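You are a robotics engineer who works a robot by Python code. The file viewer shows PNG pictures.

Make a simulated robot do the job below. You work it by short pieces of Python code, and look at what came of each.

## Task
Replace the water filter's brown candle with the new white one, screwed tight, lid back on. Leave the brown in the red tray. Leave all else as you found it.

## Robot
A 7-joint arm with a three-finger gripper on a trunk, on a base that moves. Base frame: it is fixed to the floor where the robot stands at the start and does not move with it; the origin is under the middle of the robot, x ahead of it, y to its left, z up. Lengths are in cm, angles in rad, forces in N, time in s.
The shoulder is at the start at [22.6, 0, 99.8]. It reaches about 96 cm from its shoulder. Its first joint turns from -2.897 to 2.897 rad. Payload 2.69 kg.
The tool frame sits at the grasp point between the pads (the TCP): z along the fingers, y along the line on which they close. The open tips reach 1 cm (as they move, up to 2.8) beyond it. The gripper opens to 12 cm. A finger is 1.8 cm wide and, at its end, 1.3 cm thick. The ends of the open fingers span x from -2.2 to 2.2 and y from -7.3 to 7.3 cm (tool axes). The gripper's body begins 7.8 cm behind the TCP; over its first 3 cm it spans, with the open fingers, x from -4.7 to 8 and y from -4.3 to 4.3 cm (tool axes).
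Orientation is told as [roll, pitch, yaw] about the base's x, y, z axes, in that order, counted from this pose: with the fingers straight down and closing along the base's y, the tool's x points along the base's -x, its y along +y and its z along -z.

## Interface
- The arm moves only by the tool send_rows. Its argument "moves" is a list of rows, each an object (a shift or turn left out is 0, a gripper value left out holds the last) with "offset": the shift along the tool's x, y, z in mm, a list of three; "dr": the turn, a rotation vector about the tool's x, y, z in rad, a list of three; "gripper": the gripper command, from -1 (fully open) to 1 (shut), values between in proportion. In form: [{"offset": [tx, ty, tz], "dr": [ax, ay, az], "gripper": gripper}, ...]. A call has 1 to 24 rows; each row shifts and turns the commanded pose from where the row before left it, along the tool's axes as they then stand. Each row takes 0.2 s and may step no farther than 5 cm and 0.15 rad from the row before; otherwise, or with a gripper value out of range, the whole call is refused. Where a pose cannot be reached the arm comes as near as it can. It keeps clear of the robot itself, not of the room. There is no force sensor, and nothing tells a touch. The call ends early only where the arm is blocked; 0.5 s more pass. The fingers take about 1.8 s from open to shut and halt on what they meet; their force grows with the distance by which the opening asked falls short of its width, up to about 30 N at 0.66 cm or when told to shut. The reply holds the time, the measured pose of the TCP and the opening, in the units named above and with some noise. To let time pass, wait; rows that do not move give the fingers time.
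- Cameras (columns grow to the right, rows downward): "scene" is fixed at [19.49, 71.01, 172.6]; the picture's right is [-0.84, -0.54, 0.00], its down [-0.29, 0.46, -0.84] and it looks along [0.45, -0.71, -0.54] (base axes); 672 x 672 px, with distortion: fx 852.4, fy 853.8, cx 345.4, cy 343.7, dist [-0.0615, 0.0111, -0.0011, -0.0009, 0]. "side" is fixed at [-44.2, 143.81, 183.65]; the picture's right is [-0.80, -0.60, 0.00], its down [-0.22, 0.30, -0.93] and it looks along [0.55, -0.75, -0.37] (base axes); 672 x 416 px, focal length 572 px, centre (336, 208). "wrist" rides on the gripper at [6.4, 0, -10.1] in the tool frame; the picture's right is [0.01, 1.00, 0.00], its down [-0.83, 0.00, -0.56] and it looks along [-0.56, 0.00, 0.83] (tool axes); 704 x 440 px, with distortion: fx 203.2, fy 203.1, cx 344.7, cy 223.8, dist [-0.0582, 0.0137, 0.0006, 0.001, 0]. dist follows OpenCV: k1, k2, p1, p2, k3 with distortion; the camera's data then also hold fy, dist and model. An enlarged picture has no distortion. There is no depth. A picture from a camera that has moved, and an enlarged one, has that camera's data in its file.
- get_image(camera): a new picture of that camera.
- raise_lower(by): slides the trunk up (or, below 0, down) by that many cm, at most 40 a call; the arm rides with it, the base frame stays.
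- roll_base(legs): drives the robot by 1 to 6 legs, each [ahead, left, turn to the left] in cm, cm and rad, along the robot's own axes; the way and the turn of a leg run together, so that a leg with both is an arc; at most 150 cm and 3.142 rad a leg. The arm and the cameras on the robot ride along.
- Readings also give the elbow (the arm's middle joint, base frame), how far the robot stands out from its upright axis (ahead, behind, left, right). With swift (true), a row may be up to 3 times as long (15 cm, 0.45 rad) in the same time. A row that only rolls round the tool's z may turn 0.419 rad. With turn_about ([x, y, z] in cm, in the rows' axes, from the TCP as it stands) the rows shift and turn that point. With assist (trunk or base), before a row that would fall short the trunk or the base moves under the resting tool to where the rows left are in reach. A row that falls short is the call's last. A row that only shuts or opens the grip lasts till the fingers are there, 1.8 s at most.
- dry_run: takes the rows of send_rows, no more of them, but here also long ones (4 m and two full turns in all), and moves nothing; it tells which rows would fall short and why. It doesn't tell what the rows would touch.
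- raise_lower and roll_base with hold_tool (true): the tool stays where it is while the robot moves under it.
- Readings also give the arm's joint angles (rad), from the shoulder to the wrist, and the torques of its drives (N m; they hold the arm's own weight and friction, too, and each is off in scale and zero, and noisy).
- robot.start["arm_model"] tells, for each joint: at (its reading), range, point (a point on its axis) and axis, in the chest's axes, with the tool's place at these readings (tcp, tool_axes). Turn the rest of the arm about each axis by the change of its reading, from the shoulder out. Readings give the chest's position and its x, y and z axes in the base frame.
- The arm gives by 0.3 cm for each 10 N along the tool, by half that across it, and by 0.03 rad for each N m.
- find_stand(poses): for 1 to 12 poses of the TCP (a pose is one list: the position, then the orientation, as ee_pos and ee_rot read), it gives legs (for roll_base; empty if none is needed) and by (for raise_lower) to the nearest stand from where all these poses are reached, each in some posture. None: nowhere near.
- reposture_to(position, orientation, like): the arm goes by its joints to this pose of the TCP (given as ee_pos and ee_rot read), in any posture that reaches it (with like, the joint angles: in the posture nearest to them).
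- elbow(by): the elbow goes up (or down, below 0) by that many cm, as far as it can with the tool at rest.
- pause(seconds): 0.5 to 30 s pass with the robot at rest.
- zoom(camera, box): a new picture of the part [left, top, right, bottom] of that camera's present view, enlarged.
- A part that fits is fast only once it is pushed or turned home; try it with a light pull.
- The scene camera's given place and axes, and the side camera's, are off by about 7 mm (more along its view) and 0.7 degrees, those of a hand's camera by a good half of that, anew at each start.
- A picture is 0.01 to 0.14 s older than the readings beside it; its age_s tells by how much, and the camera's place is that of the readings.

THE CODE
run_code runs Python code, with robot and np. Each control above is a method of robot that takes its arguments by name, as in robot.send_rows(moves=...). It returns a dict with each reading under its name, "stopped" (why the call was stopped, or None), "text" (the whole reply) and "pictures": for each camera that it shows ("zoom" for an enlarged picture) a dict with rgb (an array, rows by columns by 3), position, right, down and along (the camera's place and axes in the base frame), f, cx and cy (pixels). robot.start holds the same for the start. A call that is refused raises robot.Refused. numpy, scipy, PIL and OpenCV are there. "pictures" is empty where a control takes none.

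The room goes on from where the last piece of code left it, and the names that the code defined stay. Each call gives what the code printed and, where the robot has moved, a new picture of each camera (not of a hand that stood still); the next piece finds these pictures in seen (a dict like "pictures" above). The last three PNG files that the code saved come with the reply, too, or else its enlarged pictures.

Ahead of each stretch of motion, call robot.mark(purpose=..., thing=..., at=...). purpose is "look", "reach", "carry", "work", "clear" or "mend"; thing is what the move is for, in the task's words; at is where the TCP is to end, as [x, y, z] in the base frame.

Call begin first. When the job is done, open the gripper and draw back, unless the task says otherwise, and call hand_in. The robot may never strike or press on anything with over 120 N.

Request:
begin()

```text
The code runs in /workdir/runs/start0.
t: 0.0
ee_pos: [46.5, 17.86, 112.34]
ee_rot: [-0.001, 0.001, 0.0]
width: 11.98
joint angles: [0.532, 2.039, -0.794, 1.932, -0.78, 2.011, -1.361]
joint torques: [0.07, 11.11, 6.7, -5.61, -0.01, -0.19, 0.05]
elbow: [50.76, -13.45, 118.33]
trunk travel left (down, up): [-57.5, 3.8]
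robot x, y, heading: [0.16, -0.12, 0.001]
stands out: [57.8, 30.6, 30.6, 30.6]
chest position: [12.51, -0.09, 99.77]
chest axes: [[1.0, 0.0, 0.0], [0.0, 1.0, 0.0], [0.0, 0.0, 1.0]]
at 0 s; pictures: scene, wrist, side
```

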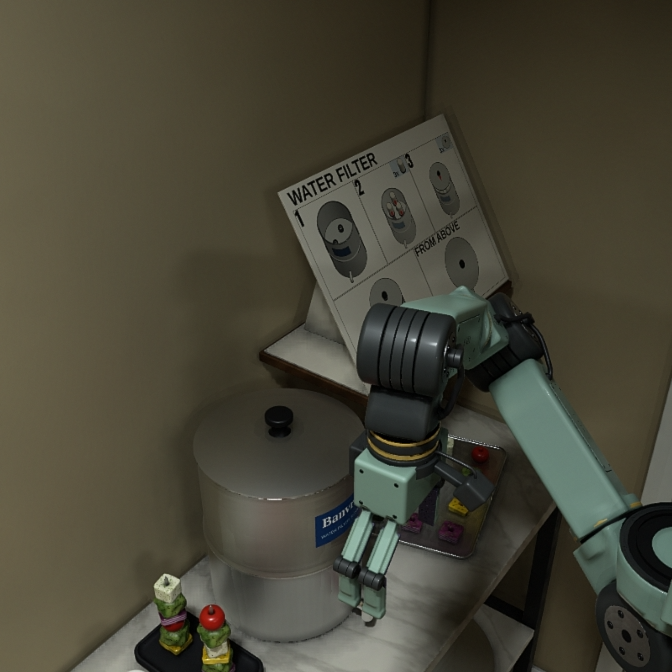

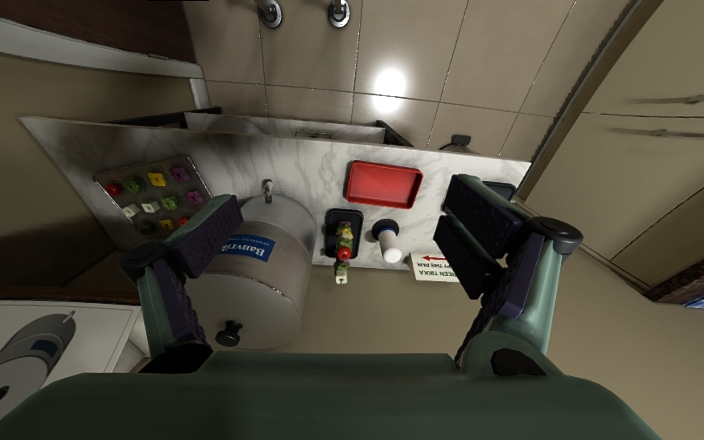

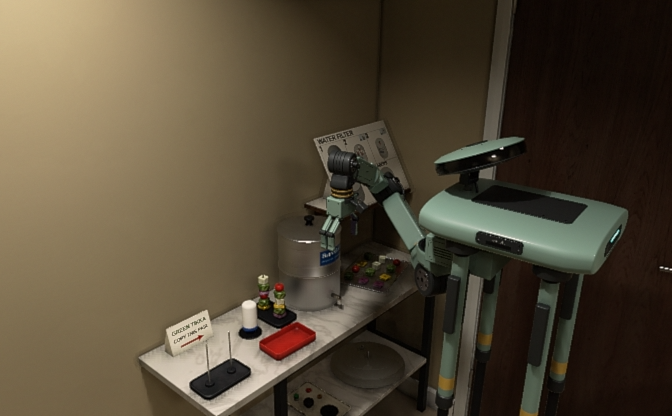

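```python
from PIL import Image
import cv2
print(robot.start.keys())
print(robot.start['arm_model'])
def sv(p,name):
    Image.fromarray(p['rgb']).save(name)
for k,p in robot.start['pictures'].items():
    print(k,{a:b for a,b in p.items() if a!='rgb'})
z=robot.zoom(camera='scene',box=[270,100,520,350]); sv(z['pictures']['zoom'],'a.png')
z=robot.zoom(camera='side',box=[190,200,370,380]); sv(z['pictures']['zoom'],'b.png')
z=robot.zoom(camera='wrist',box=[300,140,460,300]); sv(z['pictures']['zoom'],'c.png')
print({a:b for a,b in z['pictures']['zoom'].items() if a!='rgb'})
```

```text
dict_keys(['stopped', 'text', 't', 'ee_pos', 'ee_rot', 'width', 'joint angles', 'joint torques', 'elbow', 'trunk travel left (down, up)', 'robot x, y, heading', 'stands out', 'chest position', 'chest axes', 'pictures', 'arm_model'])
{'at': [0.53302, 2.03907, -0.79395, 1.93243, -0.77981, 2.00992, -1.36205], 'range': [[-2.86234, 2.86234], [-1.15192, 2.16421], [-2.56563, 2.56563], [0.03491, 2.56563], [-2.86234, 2.86234], [-2.00713, 2.00713], [-3.00197, 3.00197]], 'point': [[10.0, 0.0, 10.0], [10.0, 0.0, 0.0], [18.3, -4.9, 4.88], [37.98, -13.59, 18.46], [38.47, -3.92, 25.63], [33.86, 17.75, 36.04], [33.87, 17.75, 29.04]], 'axis': [[0.0, 0.0, -1.0], [-0.5082, -0.8613, 0.0], [0.7685, -0.4534, 0.4514], [-0.6335, -0.4403, 0.6363], [-0.188, 0.8853, 0.4254], [-0.9782, -0.2076, -0.0002], [0.0001, 0.0002, -1.0]], 'slides': [False, False, False, False, False, False, False], 'tcp': [33.87, 17.76, 12.5], 'tool_axes': [[-1.0, -0.0004, -0.0001], [-0.0004, 1.0, 0.0002], [0.0001, 0.0002, -1.0]]}
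scene {'position': array([ 19.49,  71.01, 172.6 ]), 'right': array([-0.8426, -0.5385,  0.    ]), 'down': array([-0.2918,  0.4566, -0.8405]), 'along': array([ 0.4526, -0.7082, -0.5419]), 'f': 852.4, 'cx': 345.4, 'cy': 343.7, 'fy': 853.8, 'dist': array([-0.0615,  0.0111, -0.0011, -0.0009,  0.    ]), 'model': 'radial', 'age_s': 0.102}
wrist {'position': array([ 39.97,  17.66, 122.46]), 'right': array([-0.0064,  1.    ,  0.0022]), 'down': array([0.831 , 0.004 , 0.5563]), 'along': array([ 0.5563,  0.0055, -0.831 ]), 'f': 203.2, 'cx': 344.7, 'cy': 223.8, 'fy': 203.1, 'dist': array([-0.0582,  0.0137,  0.0006,  0.001 ,  0.    ]), 'model': 'radial', 'age_s': 0.114}
side {'position': array([-44.2 , 143.81, 183.65]), 'right': array([-0.8034, -0.5955,  0.    ]), 'down': array([-0.2189,  0.2953, -0.93  ]), 'along': array([ 0.5538, -0.7471, -0.3676]), 'f': 571.5, 'cx': 336.0, 'cy': 208.0, 'age_s': 0.114}
{'position': array([ 39.97,  17.66, 122.46]), 'right': array([-0.0064,  1.    ,  0.0022]), 'down': array([0.831 , 0.004 , 0.5563]), 'along': array([ 0.5563,  0.0055, -0.831 ]), 'f': 546.6, 'cx': 253.9, 'cy': 231.7, 'age_s': 0.114}
at 0 s; pictures: a.png, b.png, c.png
```

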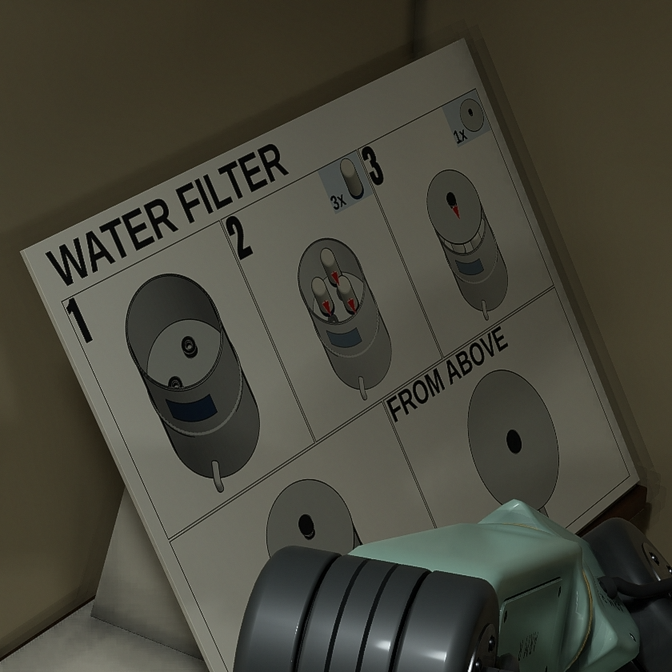

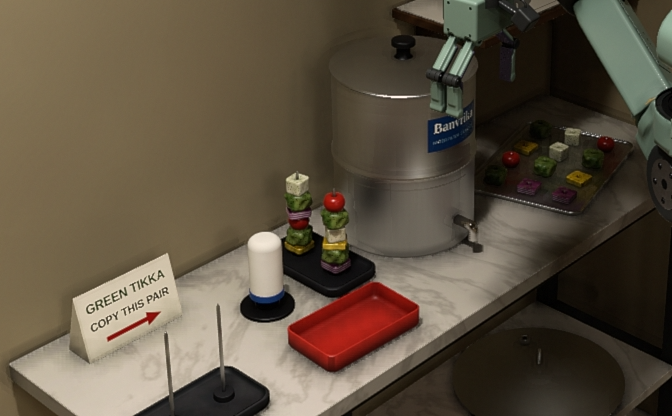

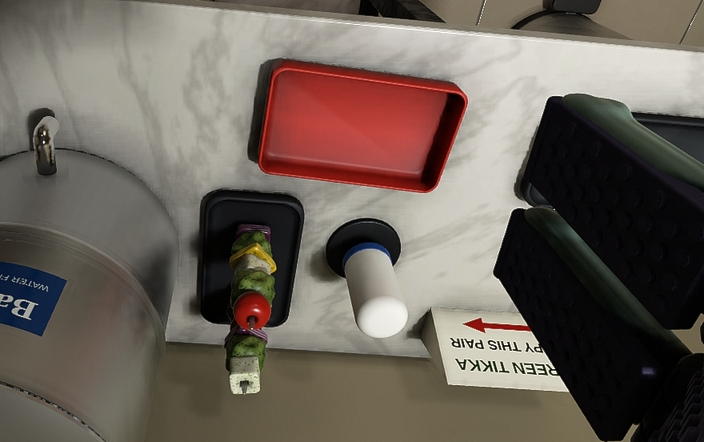

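```python
P={}
def zoom(cam,box,name):
    z=robot.zoom(camera=cam,box=box)['pictures']['zoom']; P[name]=z; sv(z,name+'.png'); return z
zoom('scene',[170,370,470,670],'s1')
zoom('side',[260,200,360,320],'d1')
zoom('wrist',[160,170,340,370],'w1')
for k in P: print(k,P[k]['rgb'].shape,{a:b for a,b in P[k].items() if a!='rgb'})
```

```text
s1 (672, 672, 3) {'position': array([ 19.49,  71.01, 172.6 ]), 'right': array([-0.8426, -0.5385,  0.    ]), 'down': array([-0.2918,  0.4566, -0.8405]), 'along': array([ 0.4526, -0.7082, -0.5419]), 'f': 1886.9, 'cx': 392.5, 'cy': -58.3, 'age_s': 0.102}
d1 (416, 672, 3) {'position': array([-44.2 , 143.81, 183.65]), 'right': array([-0.8034, -0.5955,  0.    ]), 'down': array([-0.2189,  0.2953, -0.93  ]), 'along': array([ 0.5538, -0.7471, -0.3676]), 'f': 1981.1, 'cx': 426.1, 'cy': 27.7, 'age_s': 0.114}
w1 (442, 704, 3) {'position': array([ 39.97,  17.66, 122.46]), 'right': array([-0.0064,  1.    ,  0.0022]), 'down': array([0.831 , 0.004 , 0.5563]), 'along': array([ 0.5563,  0.0055, -0.831 ]), 'f': 424.0, 'cx': 561.7, 'cy': 118.0, 'age_s': 0.114}
at 0 s; pictures: s1.png, d1.png, w1.png
```

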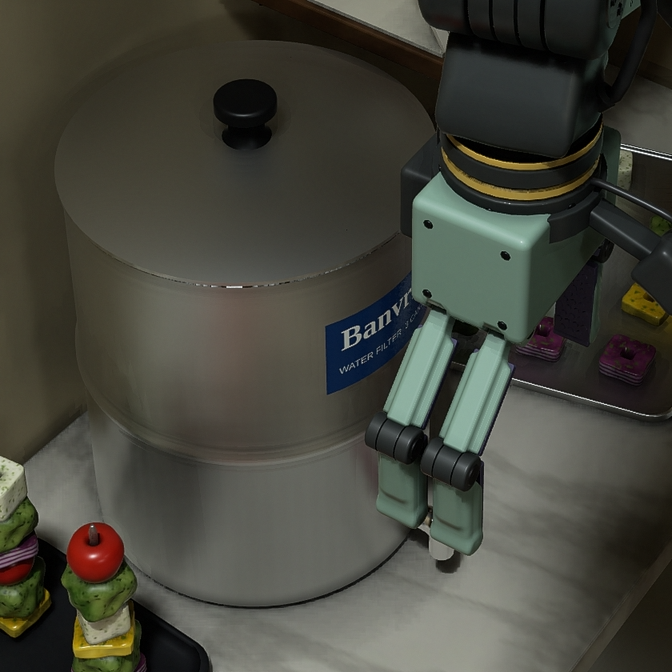

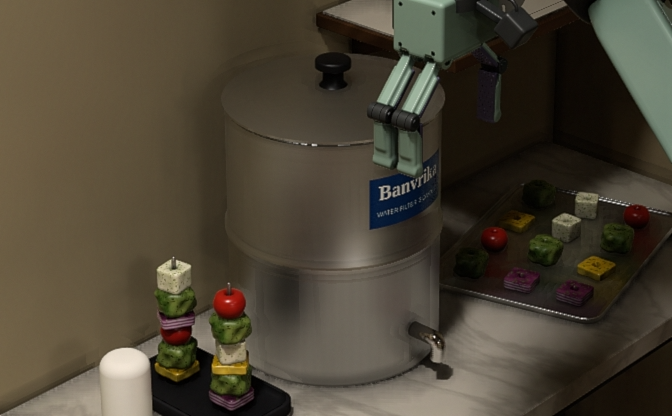

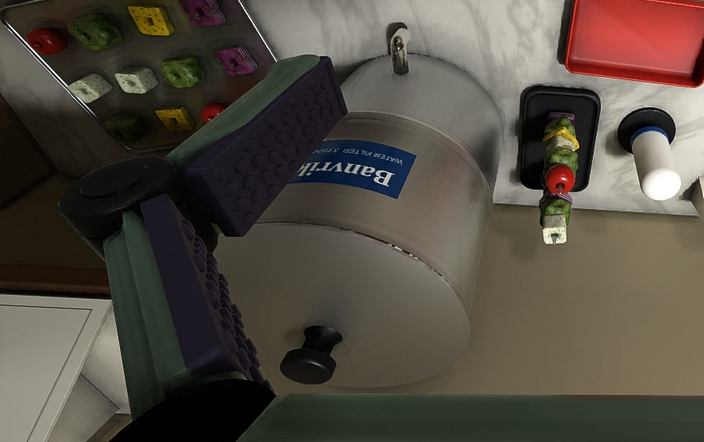

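```python
def ray(p,u,v):
    fx=p['f']; fy=p.get('fy',fx)
    if 'dist' in p and p['dist'] is not None:
        K=np.array([[fx,0,p['cx']],[0,fy,p['cy']],[0,0,1]])
        x,y=cv2.undistortPoints(np.array([[[u,v]]],float),K,np.array(p['dist'],float)).ravel()
    else: x,y=(u-p['cx'])/fx,(v-p['cy'])/fy
    d=p['along']+x*p['right']+y*p['down']
    return np.array(p['position'],float),d/np.linalg.norm(d)
def tri(*obs):
    A=np.zeros((3,3));b=np.zeros(3);R=[]
    for p,u,v in obs:
        o,d=ray(p,u,v);M=np.eye(3)-np.outer(d,d);A+=M;b+=M@o;R.append((o,M))
    x=np.linalg.solve(A,b)
    return x.round(2),[round(float(np.linalg.norm(M@(x-o))),2) for o,M in R]
def onz(p,u,v,z):
    o,d=ray(p,u,v);return (o+d*(z-o[2])/d[2]).round(2)
def proj(p,X):
    X=np.atleast_2d(X)-p['position'];c=np.stack([X@p['right'],X@p['down'],X@p['along']],1)
    x=c[:,0]/c[:,2];y=c[:,1]/c[:,2]
    if 'dist' in p and p['dist'] is not None:
        k1,k2,p1,p2,k3=p['dist'];r2=x*x+y*y;g=1+k1*r2+k2*r2**2+k3*r2**3
        x,y=x*g+2*p1*x*y+p2*(r2+2*x*x),y*g+p1*(r2+2*y*y)+2*p2*x*y
    return np.stack([p['cx']+p['f']*x,p['cy']+p.get('fy',p['f'])*y],1)
zoom('side',[190,200,370,380],'d2'); zoom('wrist',[300,140,460,300],'w2')
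s1,d1,w1,d2,w2=[P[k] for k in ['s1','d1','w1','d2','w2']]
print('knob top',tri((s1,245,97),(d1,333,60),(w1,307,367)), tri((s1,245,97),(w1,307,367)))
print('skewer1 tip',tri((s1,93,526),(d1,229,284),(w2,252,327)))
print('skewer2 tip',tri((d1,174,258),(w2,245,391)))
print('candle top',tri((d2,265,238),(w2,381,318)))
print('candle foot',tri((d2,267,305),(w2,363,247)))
print('tray',tri((d2,376,282),(w2,260,172)),tri((d2,420,308),(w2,274,60)),tri((d2,329,359),(w2,467,86)),tri((d2,287,330),(w2,436,191)))
print('label',tri((s1,326,325),(d1,370,180),(w1,398,200)),tri((s1,327,394),(d1,370,229),(w1,416,155)))
print('tap',tri((s1,442,559),(d1,437,361),(w1,400,25)))
```

```text
knob top (array([ 74.66,  -0.64, 105.42]), [1.79, 0.78, 1.27]) (array([ 75.32,  -1.19, 104.46]), [1.48, 1.48])
skewer1 tip (array([72.51, 18.63, 88.37]), [1.62, 1.09, 0.85])
skewer2 tip (array([80.84, 17.2 , 88.79]), [0.43, 0.43])
candle top (array([75.15, 29.83, 85.33]), [0.66, 0.66])
candle foot (array([75.11, 30.1 , 74.28]), [0.8, 0.8])
tray (array([64.33, 18.66, 76.73]), [0.46, 0.46]) (array([54.31, 20.  , 76.89]), [1.04, 1.04]) (array([56.55, 36.65, 76.79]), [1.1, 1.1]) (array([66.11, 35.5 , 77.04]), [0.45, 0.45])
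label (array([65.21,  5.43, 96.86]), [1.68, 0.84, 1.08]) (array([65.26,  5.34, 91.22]), [1.72, 0.98, 1.12])
tap (array([59.29,  1.05, 76.11]), [1.88, 1.22, 1.97])
at 0 s; pictures: d2.png, w2.png
```

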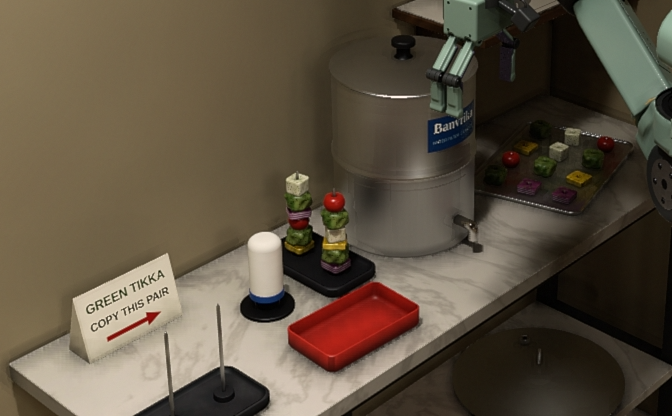

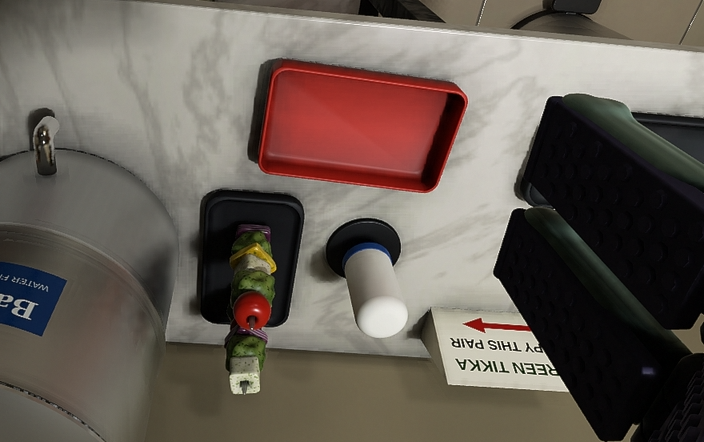

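```python
def ortho(p,z,xr,yr,s=6):
    xs=np.arange(xr[1],xr[0],-1/s); ys=np.arange(yr[1],yr[0],-1/s)
    Y,X=np.meshgrid(ys,xs); pts=np.stack([X.ravel(),Y.ravel(),np.full(X.size,z)],1)
    uv=proj(p,pts).astype(np.float32)
    im=cv2.remap(p['rgb'],uv[:,0].reshape(X.shape),uv[:,1].reshape(X.shape),cv2.INTER_CUBIC)
    im=np.ascontiguousarray(im)
    for x in range(int(np.ceil(xr[0]/10))*10,int(xr[1])+1,10):
        r=int((xr[1]-x)*s); cv2.line(im,(0,r),(im.shape[1],r),(0,255,255),1); cv2.putText(im,str(x),(2,r-2),0,0.4,(255,255,0),1)
    for y in range(int(np.ceil(yr[0]/10))*10,int(yr[1])+1,10):
        c=int((yr[1]-y)*s); cv2.line(im,(c,0),(c,im.shape[0]),(0,255,255),1); cv2.putText(im,str(y),(c+2,12),0,0.4,(255,255,0),1)
    return im
S0=robot.start['pictures']
zoom('side',[130,220,440,416],'d3')
a=ortho(S0['wrist'],74,(35,100),(-65,90),7); b=ortho(P['d3'],74,(35,100),(-65,90),7); c=ortho(S0['scene'],74,(35,100),(-65,90),7)
Image.fromarray(np.vstack([a,b])).save('o.png');Image.fromarray(c).save('o2.png')
```

```text
at 0 s; pictures: d3.png, o.png, o2.png
```

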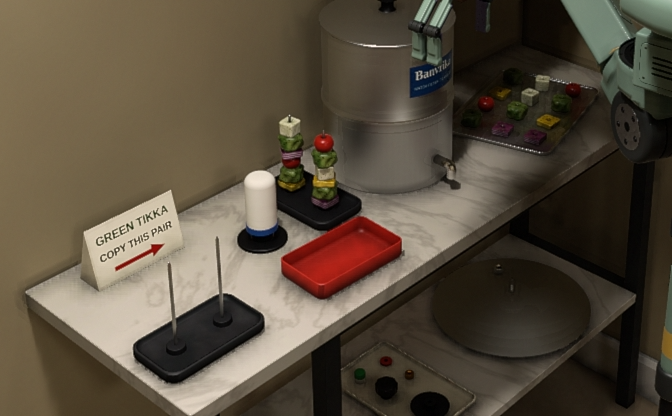

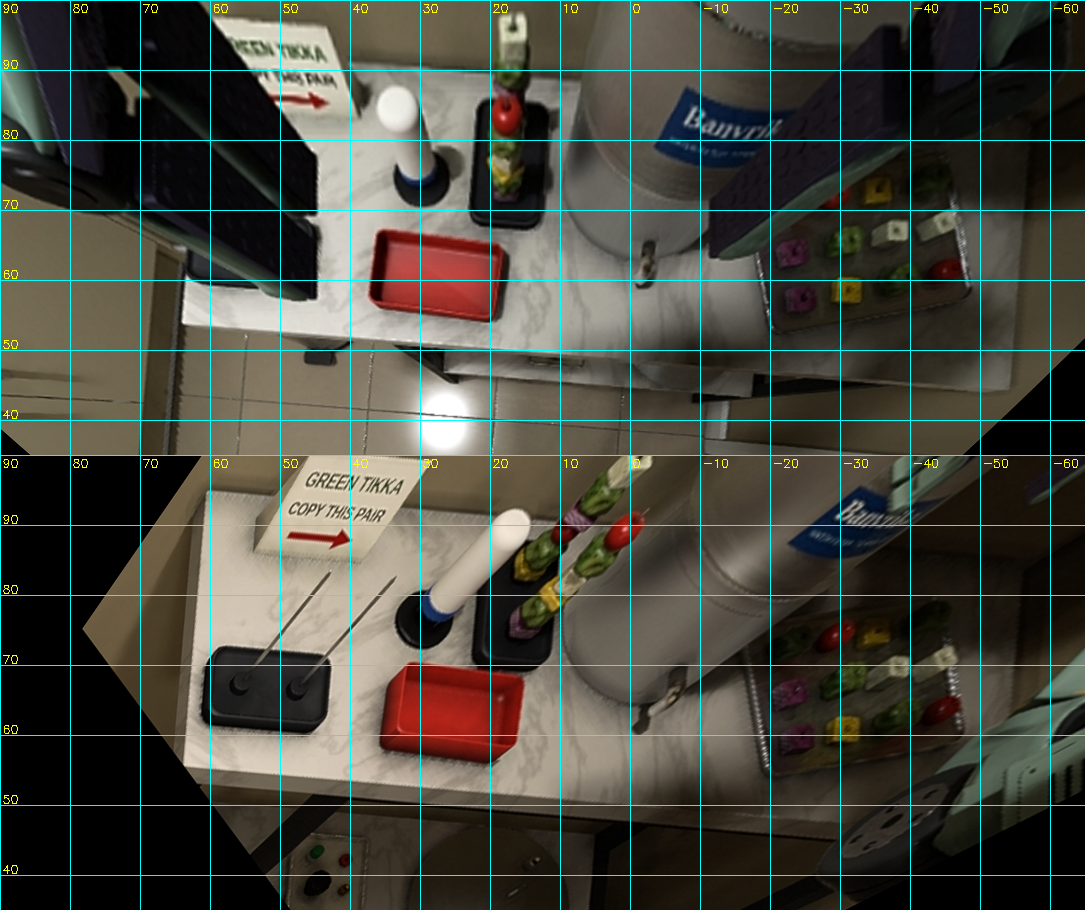

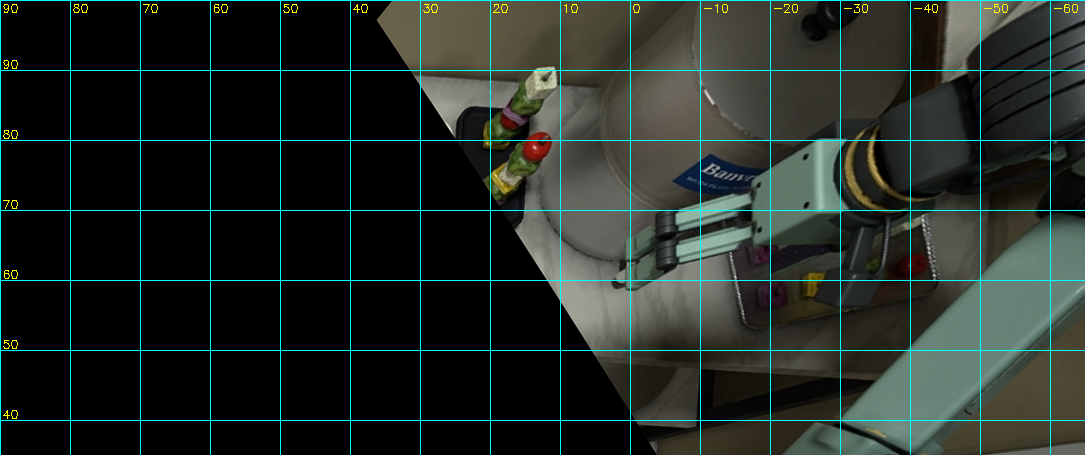

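```python
zoom('wrist',[180,110,400,250],'w3');zoom('wrist',[480,0,704,330],'w4');zoom('side',[290,110,450,330],'d4')
```

```text
at 0 s; pictures: w3.png, w4.png, d4.png
```

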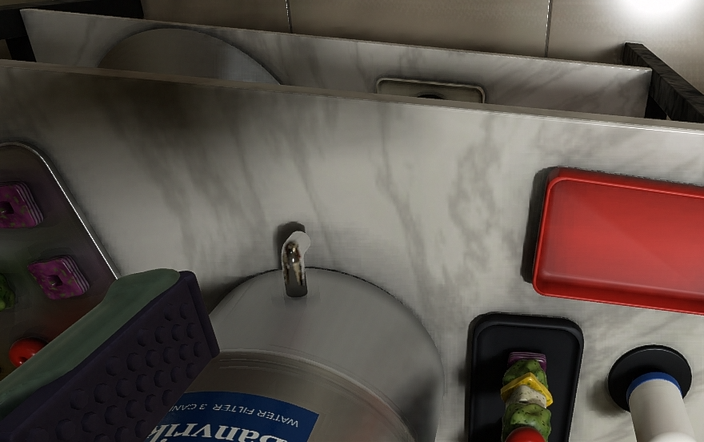

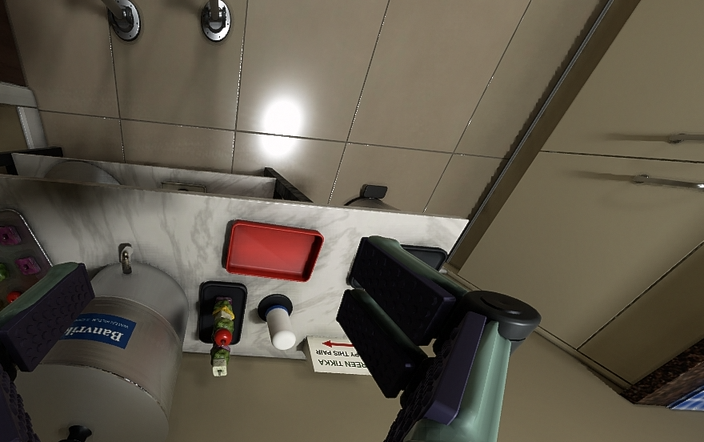

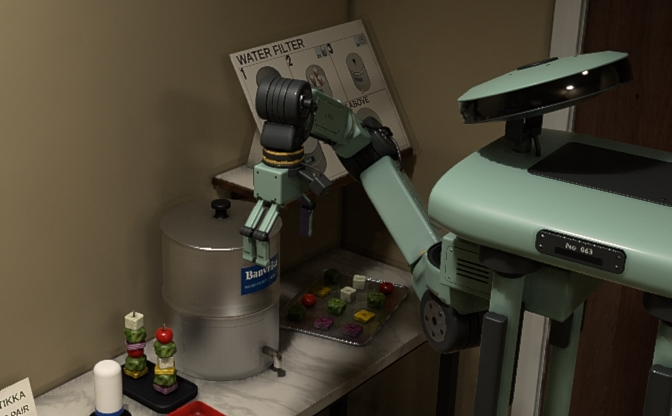

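```python
d4=P['d4'];sc=S0['scene']
print('card TL',tri((sc,278,191),(d4,229,54)))
print('card TR',tri((sc,444,114),(d4,360,20)))
print('card BR',tri((sc,511,282),(d4,412,147)))
print('shelf corner',tri((sc,260,353),(d4,213,178)))
zoom('scene',[240,280,400,440],'s2');zoom('scene',[380,400,580,600],'s3');zoom('wrist',[80,140,220,250],'w5')
```

```text
card TL (array([ 75.53,  -3.51, 133.97]), [0.77, 0.77])
card TR (array([ 79.1 , -53.58, 129.78]), [1.12, 1.12])
card BR (array([ 62.65, -49.43, 105.22]), [1.17, 1.17])
shelf corner (array([ 81.35,  -5.33, 108.21]), [0.71, 0.71])
at 0 s; pictures: s2.png, s3.png, w5.png
```

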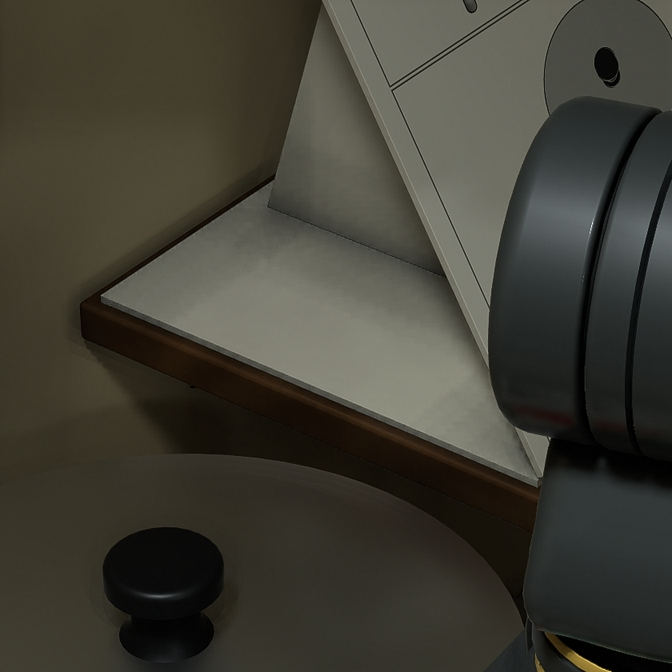

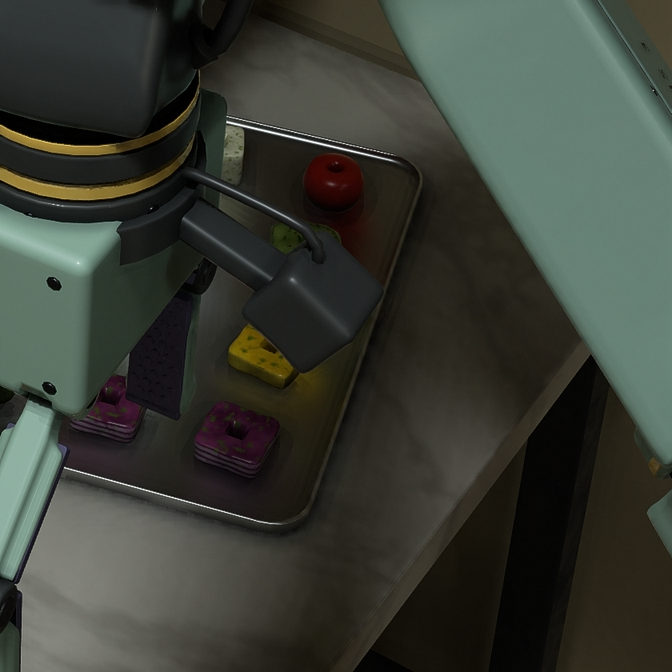

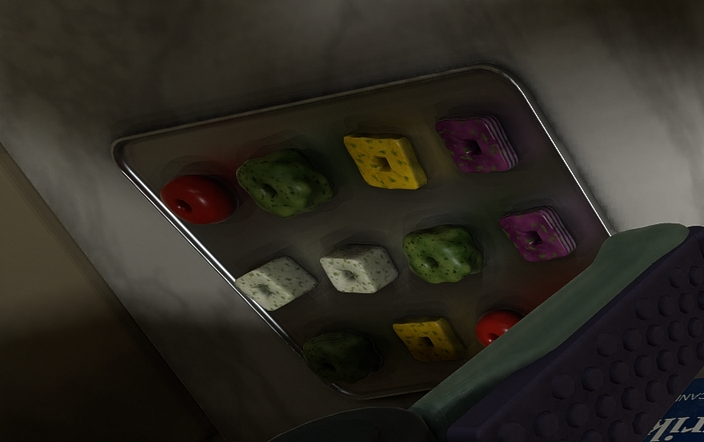

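```python
from scipy.optimize import least_squares
from scipy.spatial.transform import Rotation as Rot
s2,s3,w5,w3,d3=[P[k] for k in ['s2','s3','w5','w3','d3']]
R0=np.diag([-1.,1,-1])
def Rtool(rpy): return Rot.from_euler('xyz',rpy).as_matrix()@R0
CAL={'scene':np.zeros(6),'side':np.zeros(6),'wrist':np.zeros(6)}
def camname(p):
    if np.linalg.norm(p['position']-S0['scene']['position'])<.1: return 'scene'
    if np.linalg.norm(p['position']-S0['side']['position'])<.1: return 'side'
    return 'wrist'
def cor(p,cal=None):
    c=(cal or CAL)[camname(p)]
    A=np.stack([p['right'],p['down'],p['along']],1)
    u,_,vt=np.linalg.svd(A);A=u@vt
    B=A@Rot.from_rotvec(c[3:]).as_matrix()
    q=dict(p);q['position']=p['position']+A@c[:3];q['right'],q['down'],q['along']=B.T
    return q
OBS={
'knob':[(s2,163,560),(d1,333,60),(w1,307,367)],
'sk1':[(s1,93,526),(d1,229,284),(w2,252,327)],
'sk2':[(d1,174,258),(w2,245,391)],
'lab1':[(s1,326,325),(d1,370,180),(w1,398,200)],
'lab2':[(s1,327,394),(d1,370,229),(w1,416,155)],
'tom':[(s3,335,165),(w5,183,206),(d1,637,208)],
'on1':[(s3,235,429),(w5,471,147),(d1,574,289)],
'on2':[(s3,115,397),(w5,533,238),(d1,521,274)],
'yel':[(s3,266,348),(w5,380,163),(d1,596,263)],
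'ctop':[(d2,265,238),(w2,381,318)],
'cardBL':[(s2,541,480),(w1,112,300)],
'signBL':[(d2,177,319),(w2,430,308)],
'signTL':[(d2,167,253),(w2,448,385)],
}
def BA(OBS,extra=None,sig=1.2):
    names=list(OBS);X0=np.array([tri(*OBS[n])[0] for n in names])
    def unpack(x): return {'scene':x[:6],'side':x[6:12],'wrist':x[12:18]},dict(zip(names,x[18:].reshape(-1,3)))
    def res(x):
        cal,X=unpack(x);r=[]
        for n in names:
            for p,u,v in OBS[n]: r+=list((proj(cor(p,cal),X[n])[0]-[u,v])/(sig*max(1,p['f']/2000)))
        for k,s in (('scene',1),('side',1),('wrist',.55)):
            r+=list(cal[k][:3]/(np.array([.45,.45,.8])*s))+list(cal[k][3:]/(np.radians(.5)*s))
        if extra: r+=list(extra(X))
        return np.array(r)
    s=least_squares(res,np.r_[np.zeros(18),X0.ravel()],loss='soft_l1',x_scale=np.r_[[1,1,1,.01,.01,.01]*3,np.ones(X0.size)])
    cal,X=unpack(s.x)
    for k in cal: print(k,cal[k][:3].round(2),np.degrees(cal[k][3:]).round(2))
    for n in names: print(n,X[n].round(2),[tuple((proj(cor(p,cal),X[n])[0]-[u,v]).round(1).tolist()) for p,u,v in OBS[n]])
    return cal,X
CAL,X=BA(OBS,lambda X:[(X['on1'][2]-X['on2'][2])/.05,(X['sk1'][2]-X['sk2'][2])/.05,(X['lab1'][0]-X['lab2'][0])/.05,(X['lab1'][1]-X['lab2'][1])/.05])
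print('card TL',tri((cor(sc),278,191),(cor(d4),229,54)))
print('card TR',tri((cor(sc),444,114),(cor(d4),360,20)))
print('shelf corner',tri((cor(sc),260,353),(cor(d4),213,178)))
```

```text
scene [ 0.35 -0.9   0.15] [0.58 0.74 0.41]
side [-0.02 -0.03 -0.02] [-0.06  0.27 -0.5 ]
wrist [ 0.12 -0.04  0.45] [-0.05 -0.   -0.17]
knob [ 74.12  -1.4  105.83] [(-0.3, 1.8), (-0.4, 0.2), (-1.4, 0.5)]
sk1 [71.57 17.93 89.25] [(-0.2, -0.1), (0.2, -0.1), (0.1, -0.2)]
sk2 [79.43 17.34 89.25] [(-0.0, 0.1), (-0.0, 0.0)]
lab1 [64.32  4.99 97.67] [(-0.4, -0.3), (-0.3, -0.4), (-0.4, -1.8)]
lab2 [64.32  4.99 92.2 ] [(0.4, -0.3), (-0.3, 0.0), (1.0, -0.1)]
tom [ 61.28 -43.28  76.08] [(-1.2, 1.6), (-0.7, 0.3), (0.3, 0.4)]
on1 [ 57.29 -22.97  75.7 ] [(0.7, 1.0), (0.1, 0.5), (0.2, -2.1)]
on2 [ 63.52 -21.75  75.7 ] [(-5.9, -0.2), (-0.4, -0.6), (0.6, 0.6)]
yel [ 58.39 -29.23  75.63] [(4.4, -2.0), (1.0, 0.1), (-0.4, 0.2)]
ctop [74.14 29.6  85.45] [(1.0, 1.5), (0.1, 1.0)]
cardBL [ 66.88 -12.57 104.95] [(1.6, -1.2), (1.0, 0.1)]
signBL [83.43 38.99 73.45] [(-0.2, -0.2), (-0.0, -0.2)]
signTL [85.05 38.46 83.57] [(-0.3, -0.4), (-0.0, -0.4)]
card TL (array([ 82.9 , -15.16, 130.25]), [0.05, 0.05])
card TR (array([ 78.7 , -56.11, 130.4 ]), [0.25, 0.25])
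shelf corner (array([ 86.98, -14.62, 103.72]), [0.1, 0.1])
at 0 s; pictures: none, as the robot has not moved
```

```python
a=ortho(cor(w3),73.6,(40,80),(-30,40),14)
Image.fromarray(a).save('o.png')
def draw(p,curves,name,scale=1):
    im=np.ascontiguousarray(p['rgb'].copy())
    if scale!=1: im=cv2.resize(im,None,fx=scale,fy=scale,interpolation=cv2.INTER_CUBIC)
    for c in curves:
        uv=(proj(cor(p),c)+.5)*scale-.5
        for u,v in uv:
            if abs(u)<5000 and abs(v)<5000: cv2.circle(im,(int(round(u)),int(round(v))),1,(0,255,0),-1)
    if name: Image.fromarray(im).save(name)
    return im
def circ(x,y,z,r,n=60):
    t=np.linspace(0,2*np.pi,n,endpoint=False);return np.stack([x+r*np.cos(t),y+r*np.sin(t),np.full(n,z)],1)
def fitcirc(obs,x0,fix={}):
    # obs: (p,u,v) on a horizontal circle
    def res(x):
        x=x.copy()
        for i,v in fix.items(): x[i]=v
        r=[]
        for p,u,v in obs:
            o,d=ray(cor(p),u,v);q=o+d*(x[2]-o[2])/d[2];r.append(np.hypot(q[0]-x[0],q[1]-x[1])-x[3])
        return r
    s=least_squares(res,np.array(x0,float));x=s.x.copy()
    for i,v in fix.items(): x[i]=v
    return x.round(2),np.round(s.fun,2)
print(fitcirc([(s1,235,287),(s1,150,273),(s1,320,275),(s1,390,240),(s1,55,165),(s1,80,227),(s1,250,41),(s1,400,83),(s1,100,82),(w1,400,248),(w1,330,226),(w1,255,222),(w1,470,325),(w1,440,276),(d1,320,145),(d1,250,133),(d1,222,98)],[74,-1.4,101,11.5]))
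print(fitcirc([(s1,260,607),(s1,160,581),(s1,360,580),(w3,320,268),(w3,250,278),(w3,400,300),(d1,330,386),(d1,400,375)],[74,-1.4,74,11]))
for nm,u,v in [('edgeL',690,127),('edgeM',350,94),('edgeR',20,60)]: print(nm,onz(cor(w3),u,v,73.6))
print('tap',tri((cor(s1),442,559),(cor(d1),437,361),(cor(w3),299,236)))
zoom('wrist',[240,160,300,210],'w6');zoom('side',[315,280,365,320],'d5')
Image.fromarray(np.vstack([P['w6']['rgb'][:,:672],P['d5']['rgb']])).save('b.png')
Image.fromarray(a).save('o.png')
```

```text
(array([ 74.14,  -1.42, 101.67,  11.67]), array([ 0.2 ,  0.07,  0.22,  0.09, -0.16, -0.22, -0.05, -0.07,  0.45,
       -0.03, -0.14, -0.1 ,  0.03, -0.18, -0.02,  0.21, -0.28]))
(array([73.6 , -1.09, 74.27, 10.87]), array([-0.03,  0.02, -0.01, -0.1 , -0.  ,  0.07, -0.08,  0.13]))
edgeL [51.22 30.27 73.6 ]
edgeM [49.1   4.74 73.6 ]
edgeR [ 47.03 -18.64  73.6 ]
tap (array([5.918e+01, 7.000e-02, 7.642e+01]), [0.24, 0.2, 0.22])
at 0 s; pictures: d5.png, b.png, o.png
```

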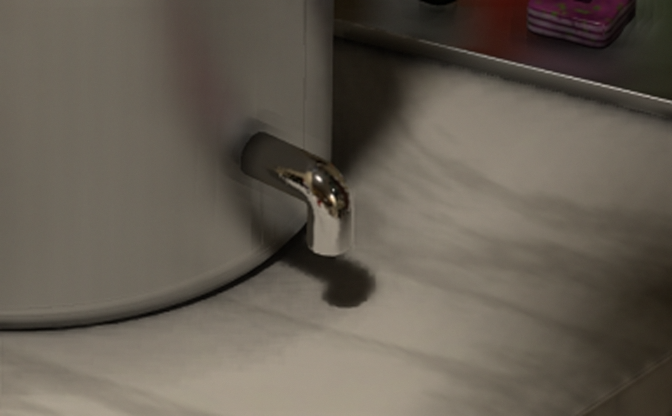

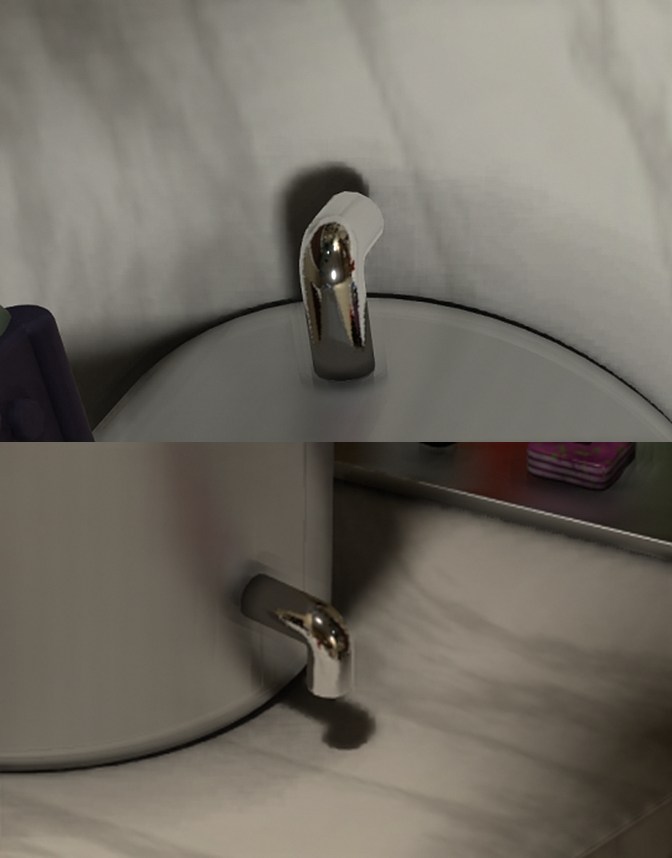

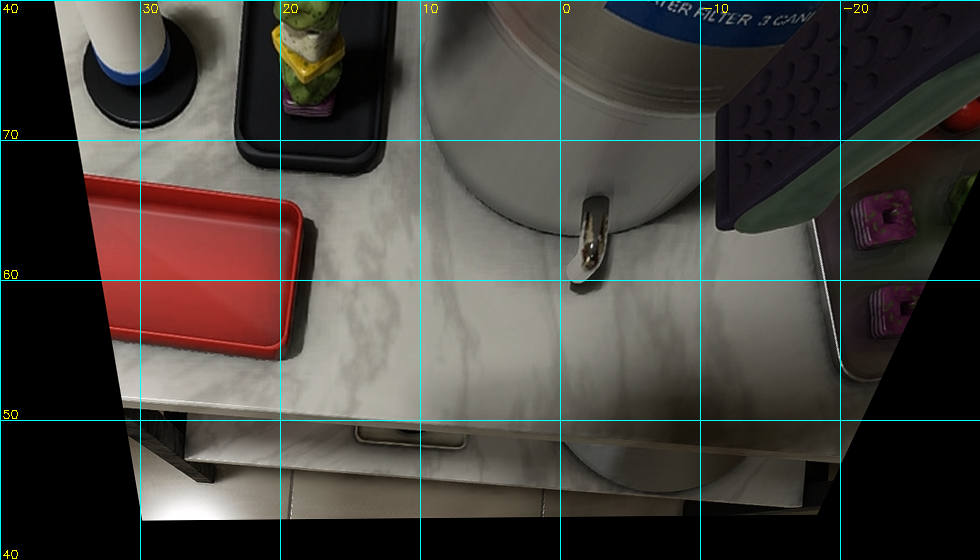

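```python
from scipy.spatial.transform import Slerp
from scipy.interpolate import CubicSpline
AM=robot.start['arm_model']
def fk(q,chest):
    T=np.eye(4);pts=[]
    for i in range(7):
        a=np.array(AM['axis'][i],float);a/=np.linalg.norm(a);p=np.array(AM['point'][i],float)
        pts.append(T[:3,:3]@p+T[:3,3]+chest)
        R=Rot.from_rotvec(a*(q[i]-AM['at'][i])).as_matrix();M=np.eye(4);M[:3,:3]=R;M[:3,3]=p-R@p;T=T@M
    return T[:3,:3]@np.array(AM['tcp'])+T[:3,3]+chest,T[:3,:3]@np.array(AM['tool_axes']).T,np.array(pts)
ST=dict(robot.start)
CMD={'p':np.array(ST['ee_pos'],float),'R':Rtool([0,0,0]),'g':-1.}
def gw(w): return float(np.clip(1-2*w/12,-1,1))
def rows_from(poses,p0=None,R0_=None):
    p=CMD['p'] if p0 is None else p0;R=CMD['R'] if R0_ is None else R0_;rows=[]
    for q,Q,g in poses:
        r={'offset':(R.T@(q-p)*10).round(3).tolist(),'dr':Rot.from_matrix(R.T@Q).as_rotvec().round(5).tolist()}
        if g is not None: r['gripper']=float(g)
        rows.append(r);p,R=q,Q
    return rows
def path(way,v=3.5,w=.12,blend=3.,ease=True,nmin=2):
    """way: list of (pos,R or None,g or None); corners rounded; v cm and w rad per row"""
    Ps=[CMD['p']];Rs=[CMD['R']];Gs=[CMD['g']]
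    for q,Q,g in way:
        Ps.append(np.array(q,float));Rs.append(Rs[-1] if Q is None else Q);Gs.append(Gs[-1] if g is None else g)
    Ps=np.array(Ps);RR=Rot.from_matrix(np.array(Rs))
    L=[max(np.linalg.norm(Ps[i+1]-Ps[i])/v,(RR[i].inv()*RR[i+1]).magnitude()/w,1e-3) for i in range(len(Ps)-1)]
    s=np.r_[0,np.cumsum(L)];sl=Slerp(s,RR)
    def pos(t):
        for i in range(1,len(Ps)-1):
            a=min(.5,blend/max(np.linalg.norm(Ps[i]-Ps[i-1]),1e-6))*L[i-1];b=min(.5,blend/max(np.linalg.norm(Ps[i+1]-Ps[i]),1e-6))*L[i]
            if s[i]-a<t<s[i]+b:
                A=lin(s[i]-a);B=lin(s[i]+b);u=(t-s[i]+a)/(a+b)
                return (1-u)**2*A+2*u*(1-u)*Ps[i]+u*u*B
        return lin(t)
    def lin(t): return np.array([np.interp(t,s,Ps[:,k]) for k in range(3)])
    n=max(nmin,int(np.ceil(s[-1]+(2 if ease else 0))))
    sp=np.ones(n)
    if ease and n>=4: sp[0]=.35;sp[1]=.75;sp[-2]=.6;sp[-1]=.3
    elif ease and n==3: sp[0]=.6;sp[-1]=.5
    ts=np.clip(np.cumsum(sp)/sp.sum()*s[-1],0,s[-1])
    return [(pos(t),sl([t]).as_matrix()[0],float(np.interp(t,s,Gs))) for t in ts]
LOG=[]
def show(r):
    print({k:r[k] for k in ['t','stopped','ee_pos','ee_rot','width','joint angles','joint torques','elbow','chest position']})
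def send(poses,**kw):
    global ST
    for i in range(0,len(poses),24):
        ch=poses[i:i+24]
        r=robot.send_rows(moves=rows_from(ch),**kw);ST=r;LOG.append(r)
        CMD['p'],CMD['R']=ch[-1][0].copy(),ch[-1][1].copy()
        if ch[-1][2] is not None: CMD['g']=ch[-1][2]
        if r['stopped']: print('STOPPED',r['text']);break
    show(r)
    print('err',(np.array(r['ee_pos'])-CMD['p']).round(2),Rot.from_matrix(Rtool(r['ee_rot'])@CMD['R'].T).as_rotvec().round(3))
    return r
def dry(poses):
    r=robot.dry_run(moves=rows_from(poses));print(r['text']);return r
Ry=lambda a:Rtool([0,0,a])
print(fk(ST['joint angles'],np.array(ST['chest position'])))
r=dry([(np.array(q,float),Ry(0),None) for q in [(74.1,-1.4,112),(74.1,-1.4,106),(74.1,-1.4,110),(48,-7,110),(48,-7,78),(52,-7.8,78),(52,-7.8,110),(74,0,110),(79,0,96),(74,0,112),(74,30,112),(74,30,84)]])
print(r.keys())
```

```text
(array([ 46.38001999,  17.67256883, 112.27728309]), array([[-1.00000006e+00,  7.24838088e-06,  2.20425182e-04],
       [ 7.10694910e-06,  9.99999948e-01, -5.51133263e-04],
       [-2.20349145e-04, -5.51091720e-04, -9.99999849e-01]]), array([[ 2.25100000e+01, -9.00000000e-02,  1.09770000e+02],
       [ 2.25100000e+01, -9.00000000e-02,  9.97700000e+01],
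       [ 3.08152880e+01, -4.98170473e+00,  1.04649325e+02],
       [ 5.05050724e+01, -1.36520311e+01,  1.18227717e+02],
       [ 5.09900272e+01, -3.98361011e+00,  1.25400189e+02],
       [ 4.63671816e+01,  1.76802439e+01,  1.35817283e+02],
       [ 4.63780254e+01,  1.76749919e+01,  1.28817286e+02]]))
would fall short: row 5 (row 5: joint 4 at its end (1 is at the shoulder); short by 4.6 cm and 0.0 rad; another posture of the arm reaches the last pose; with assist the robot looks for a place from which the rows are in reach)
dict_keys(['stopped', 'text', 'would fall short', 'pictures'])
at 0 s; pictures: scene, wrist, side
```

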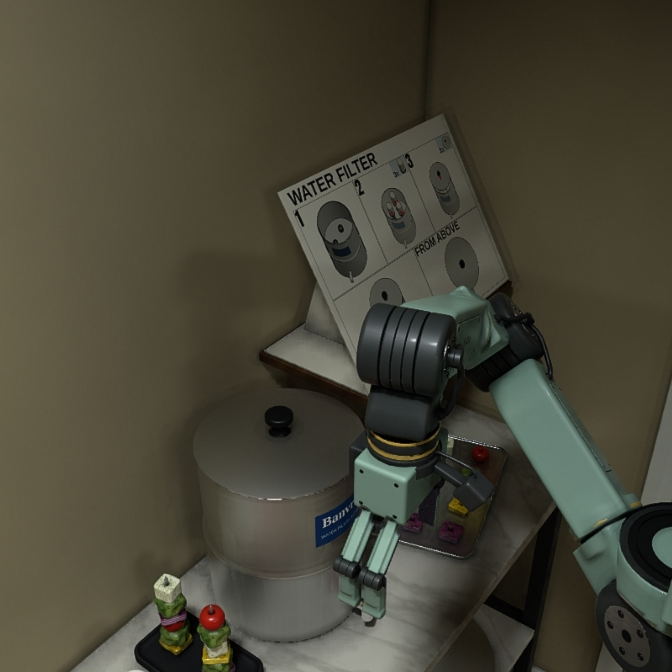

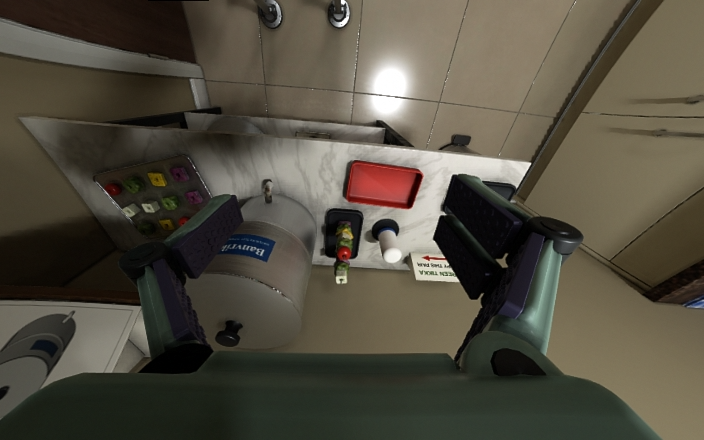

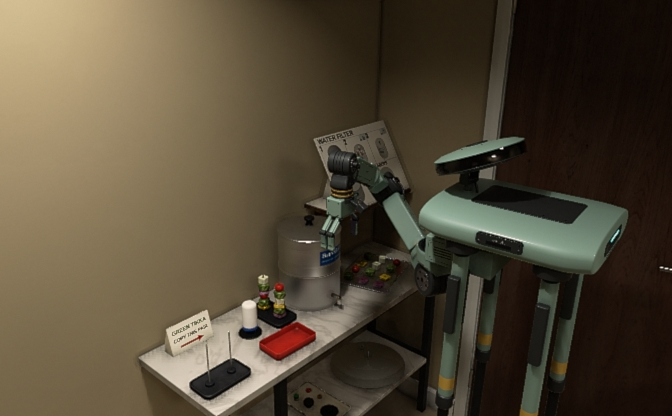

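```python
zoom('side',[225,292,275,345],'d6');zoom('wrist',[362,208,412,272],'w7');zoom('scene',[365,150,430,255],'s4')
ch=np.array(ST['chest position'])
for q4 in [0.035,.2,.4,.6,.8,1,2.3,2.45,2.565]:
    q=list(ST['joint angles']);q[3]=q4;_,_,pts=fk(q,ch);print(q4,np.linalg.norm(pts[5]-pts[1]).round(1))
```

```text
0.035 72.1
0.2 72.3
0.4 72.0
0.6 70.9
0.8 69.1
1 66.6
2.3 35.8
2.45 31.0
2.565 27.2
at 0 s; pictures: d6.png, w7.png, s4.png
```

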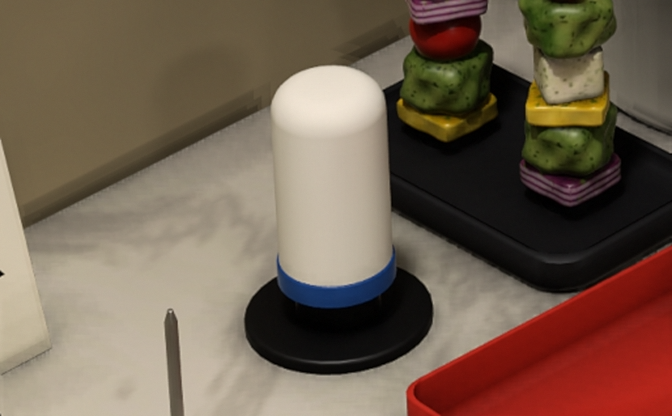

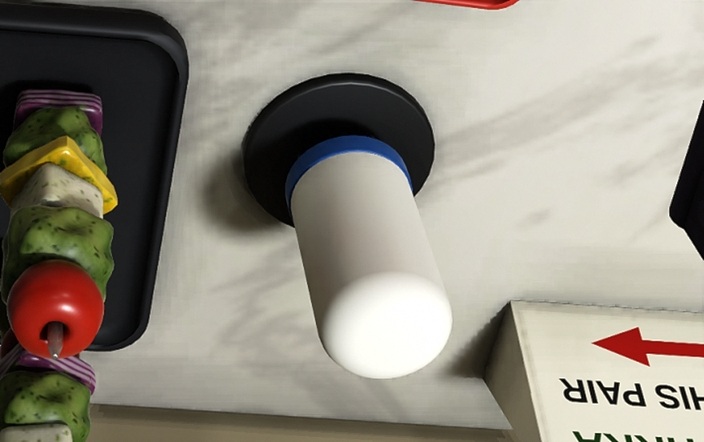

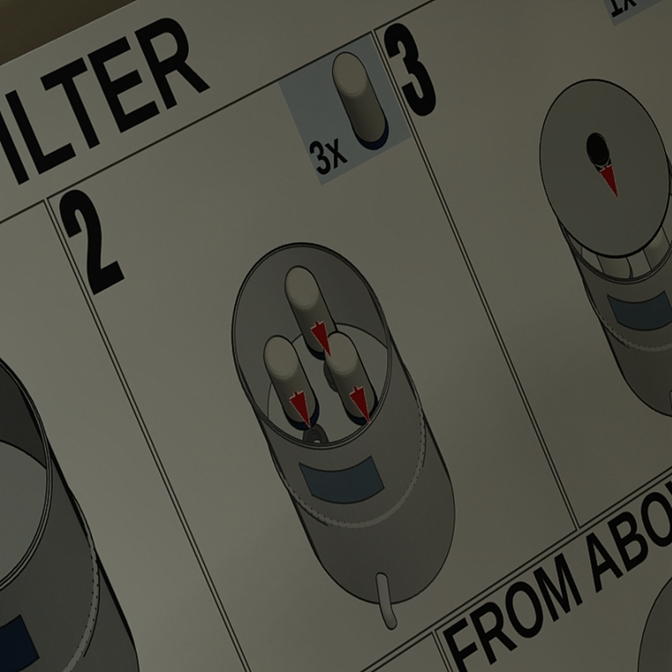

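```python
def Rlay(az,th):
    # fingers point to azimuth az, tilted th from the vertical, camera on top
    z=np.array([np.sin(th)*np.cos(az),np.sin(th)*np.sin(az),-np.cos(th)])
    x=np.array([np.cos(th)*np.cos(az),np.cos(th)*np.sin(az),np.sin(th)])
    return np.stack([x,np.cross(z,x),z],1)
def Rlay2(az,th):
    return Rlay(az,th)@Rot.from_rotvec([0,0,np.pi]).as_matrix()
for sh in [(0,10,0),(0,13,0),(-2,12,0),(0,16,0)]:
    sh=np.array(sh,float);print(sh)
    L=[(46.5,17.86,112.3),(74.1,-1.4,112),(74.1,-1.4,106),(74.1,-1.4,110),(48.5,-7.8,110),(48.5,-7.8,78),(52,-7.8,78),(52,-7.8,110),(74,0,110),(80,-1.4,110),(80,-1.4,96),(80,-1.4,114),(74,30,114),(74,30,84)]
    r=dry([(np.array(q,float)-sh,Ry(0),None) for q in L])
print(Rlay2(0,0).round(2))
```

```text
[ 0. 10.  0.]
would fall short: row 5, 8, 9, 10, 12, 13 (row 5: the arm would meet the robot's body; short by 10.7 cm and 0.0 rad; another posture of the arm reaches the last pose; with assist the robot looks for a place from which the rows are in reach)
[ 0. 13.  0.]
would fall short: row 5, 8, 9, 10, 12, 13 (row 5: the arm would meet the robot's body; short by 13.1 cm and 0.0 rad; another posture of the arm reaches the last pose; with assist the robot looks for a place from which the rows are in reach)
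[-2. 12.  0.]
would fall short: row 5, 8, 9, 10, 12, 13 (row 5: the arm would meet the robot's body; short by 10.4 cm and 0.0 rad; another posture of the arm reaches the last pose; with assist the robot looks for a place from which the rows are in reach)
[ 0. 16.  0.]
would fall short: row 5, 6, 8, 9, 10, 12, 13 (row 5: the arm would meet the robot's body; short by 14.4 cm and 0.0 rad; another posture of the arm reaches the last pose; with assist the robot looks for a place from which the rows are in reach)
[[-1. -0.  0.]
 [-0.  1.  0.]
 [ 0.  0. -1.]]
at 0 s; pictures: scene, wrist, side
```

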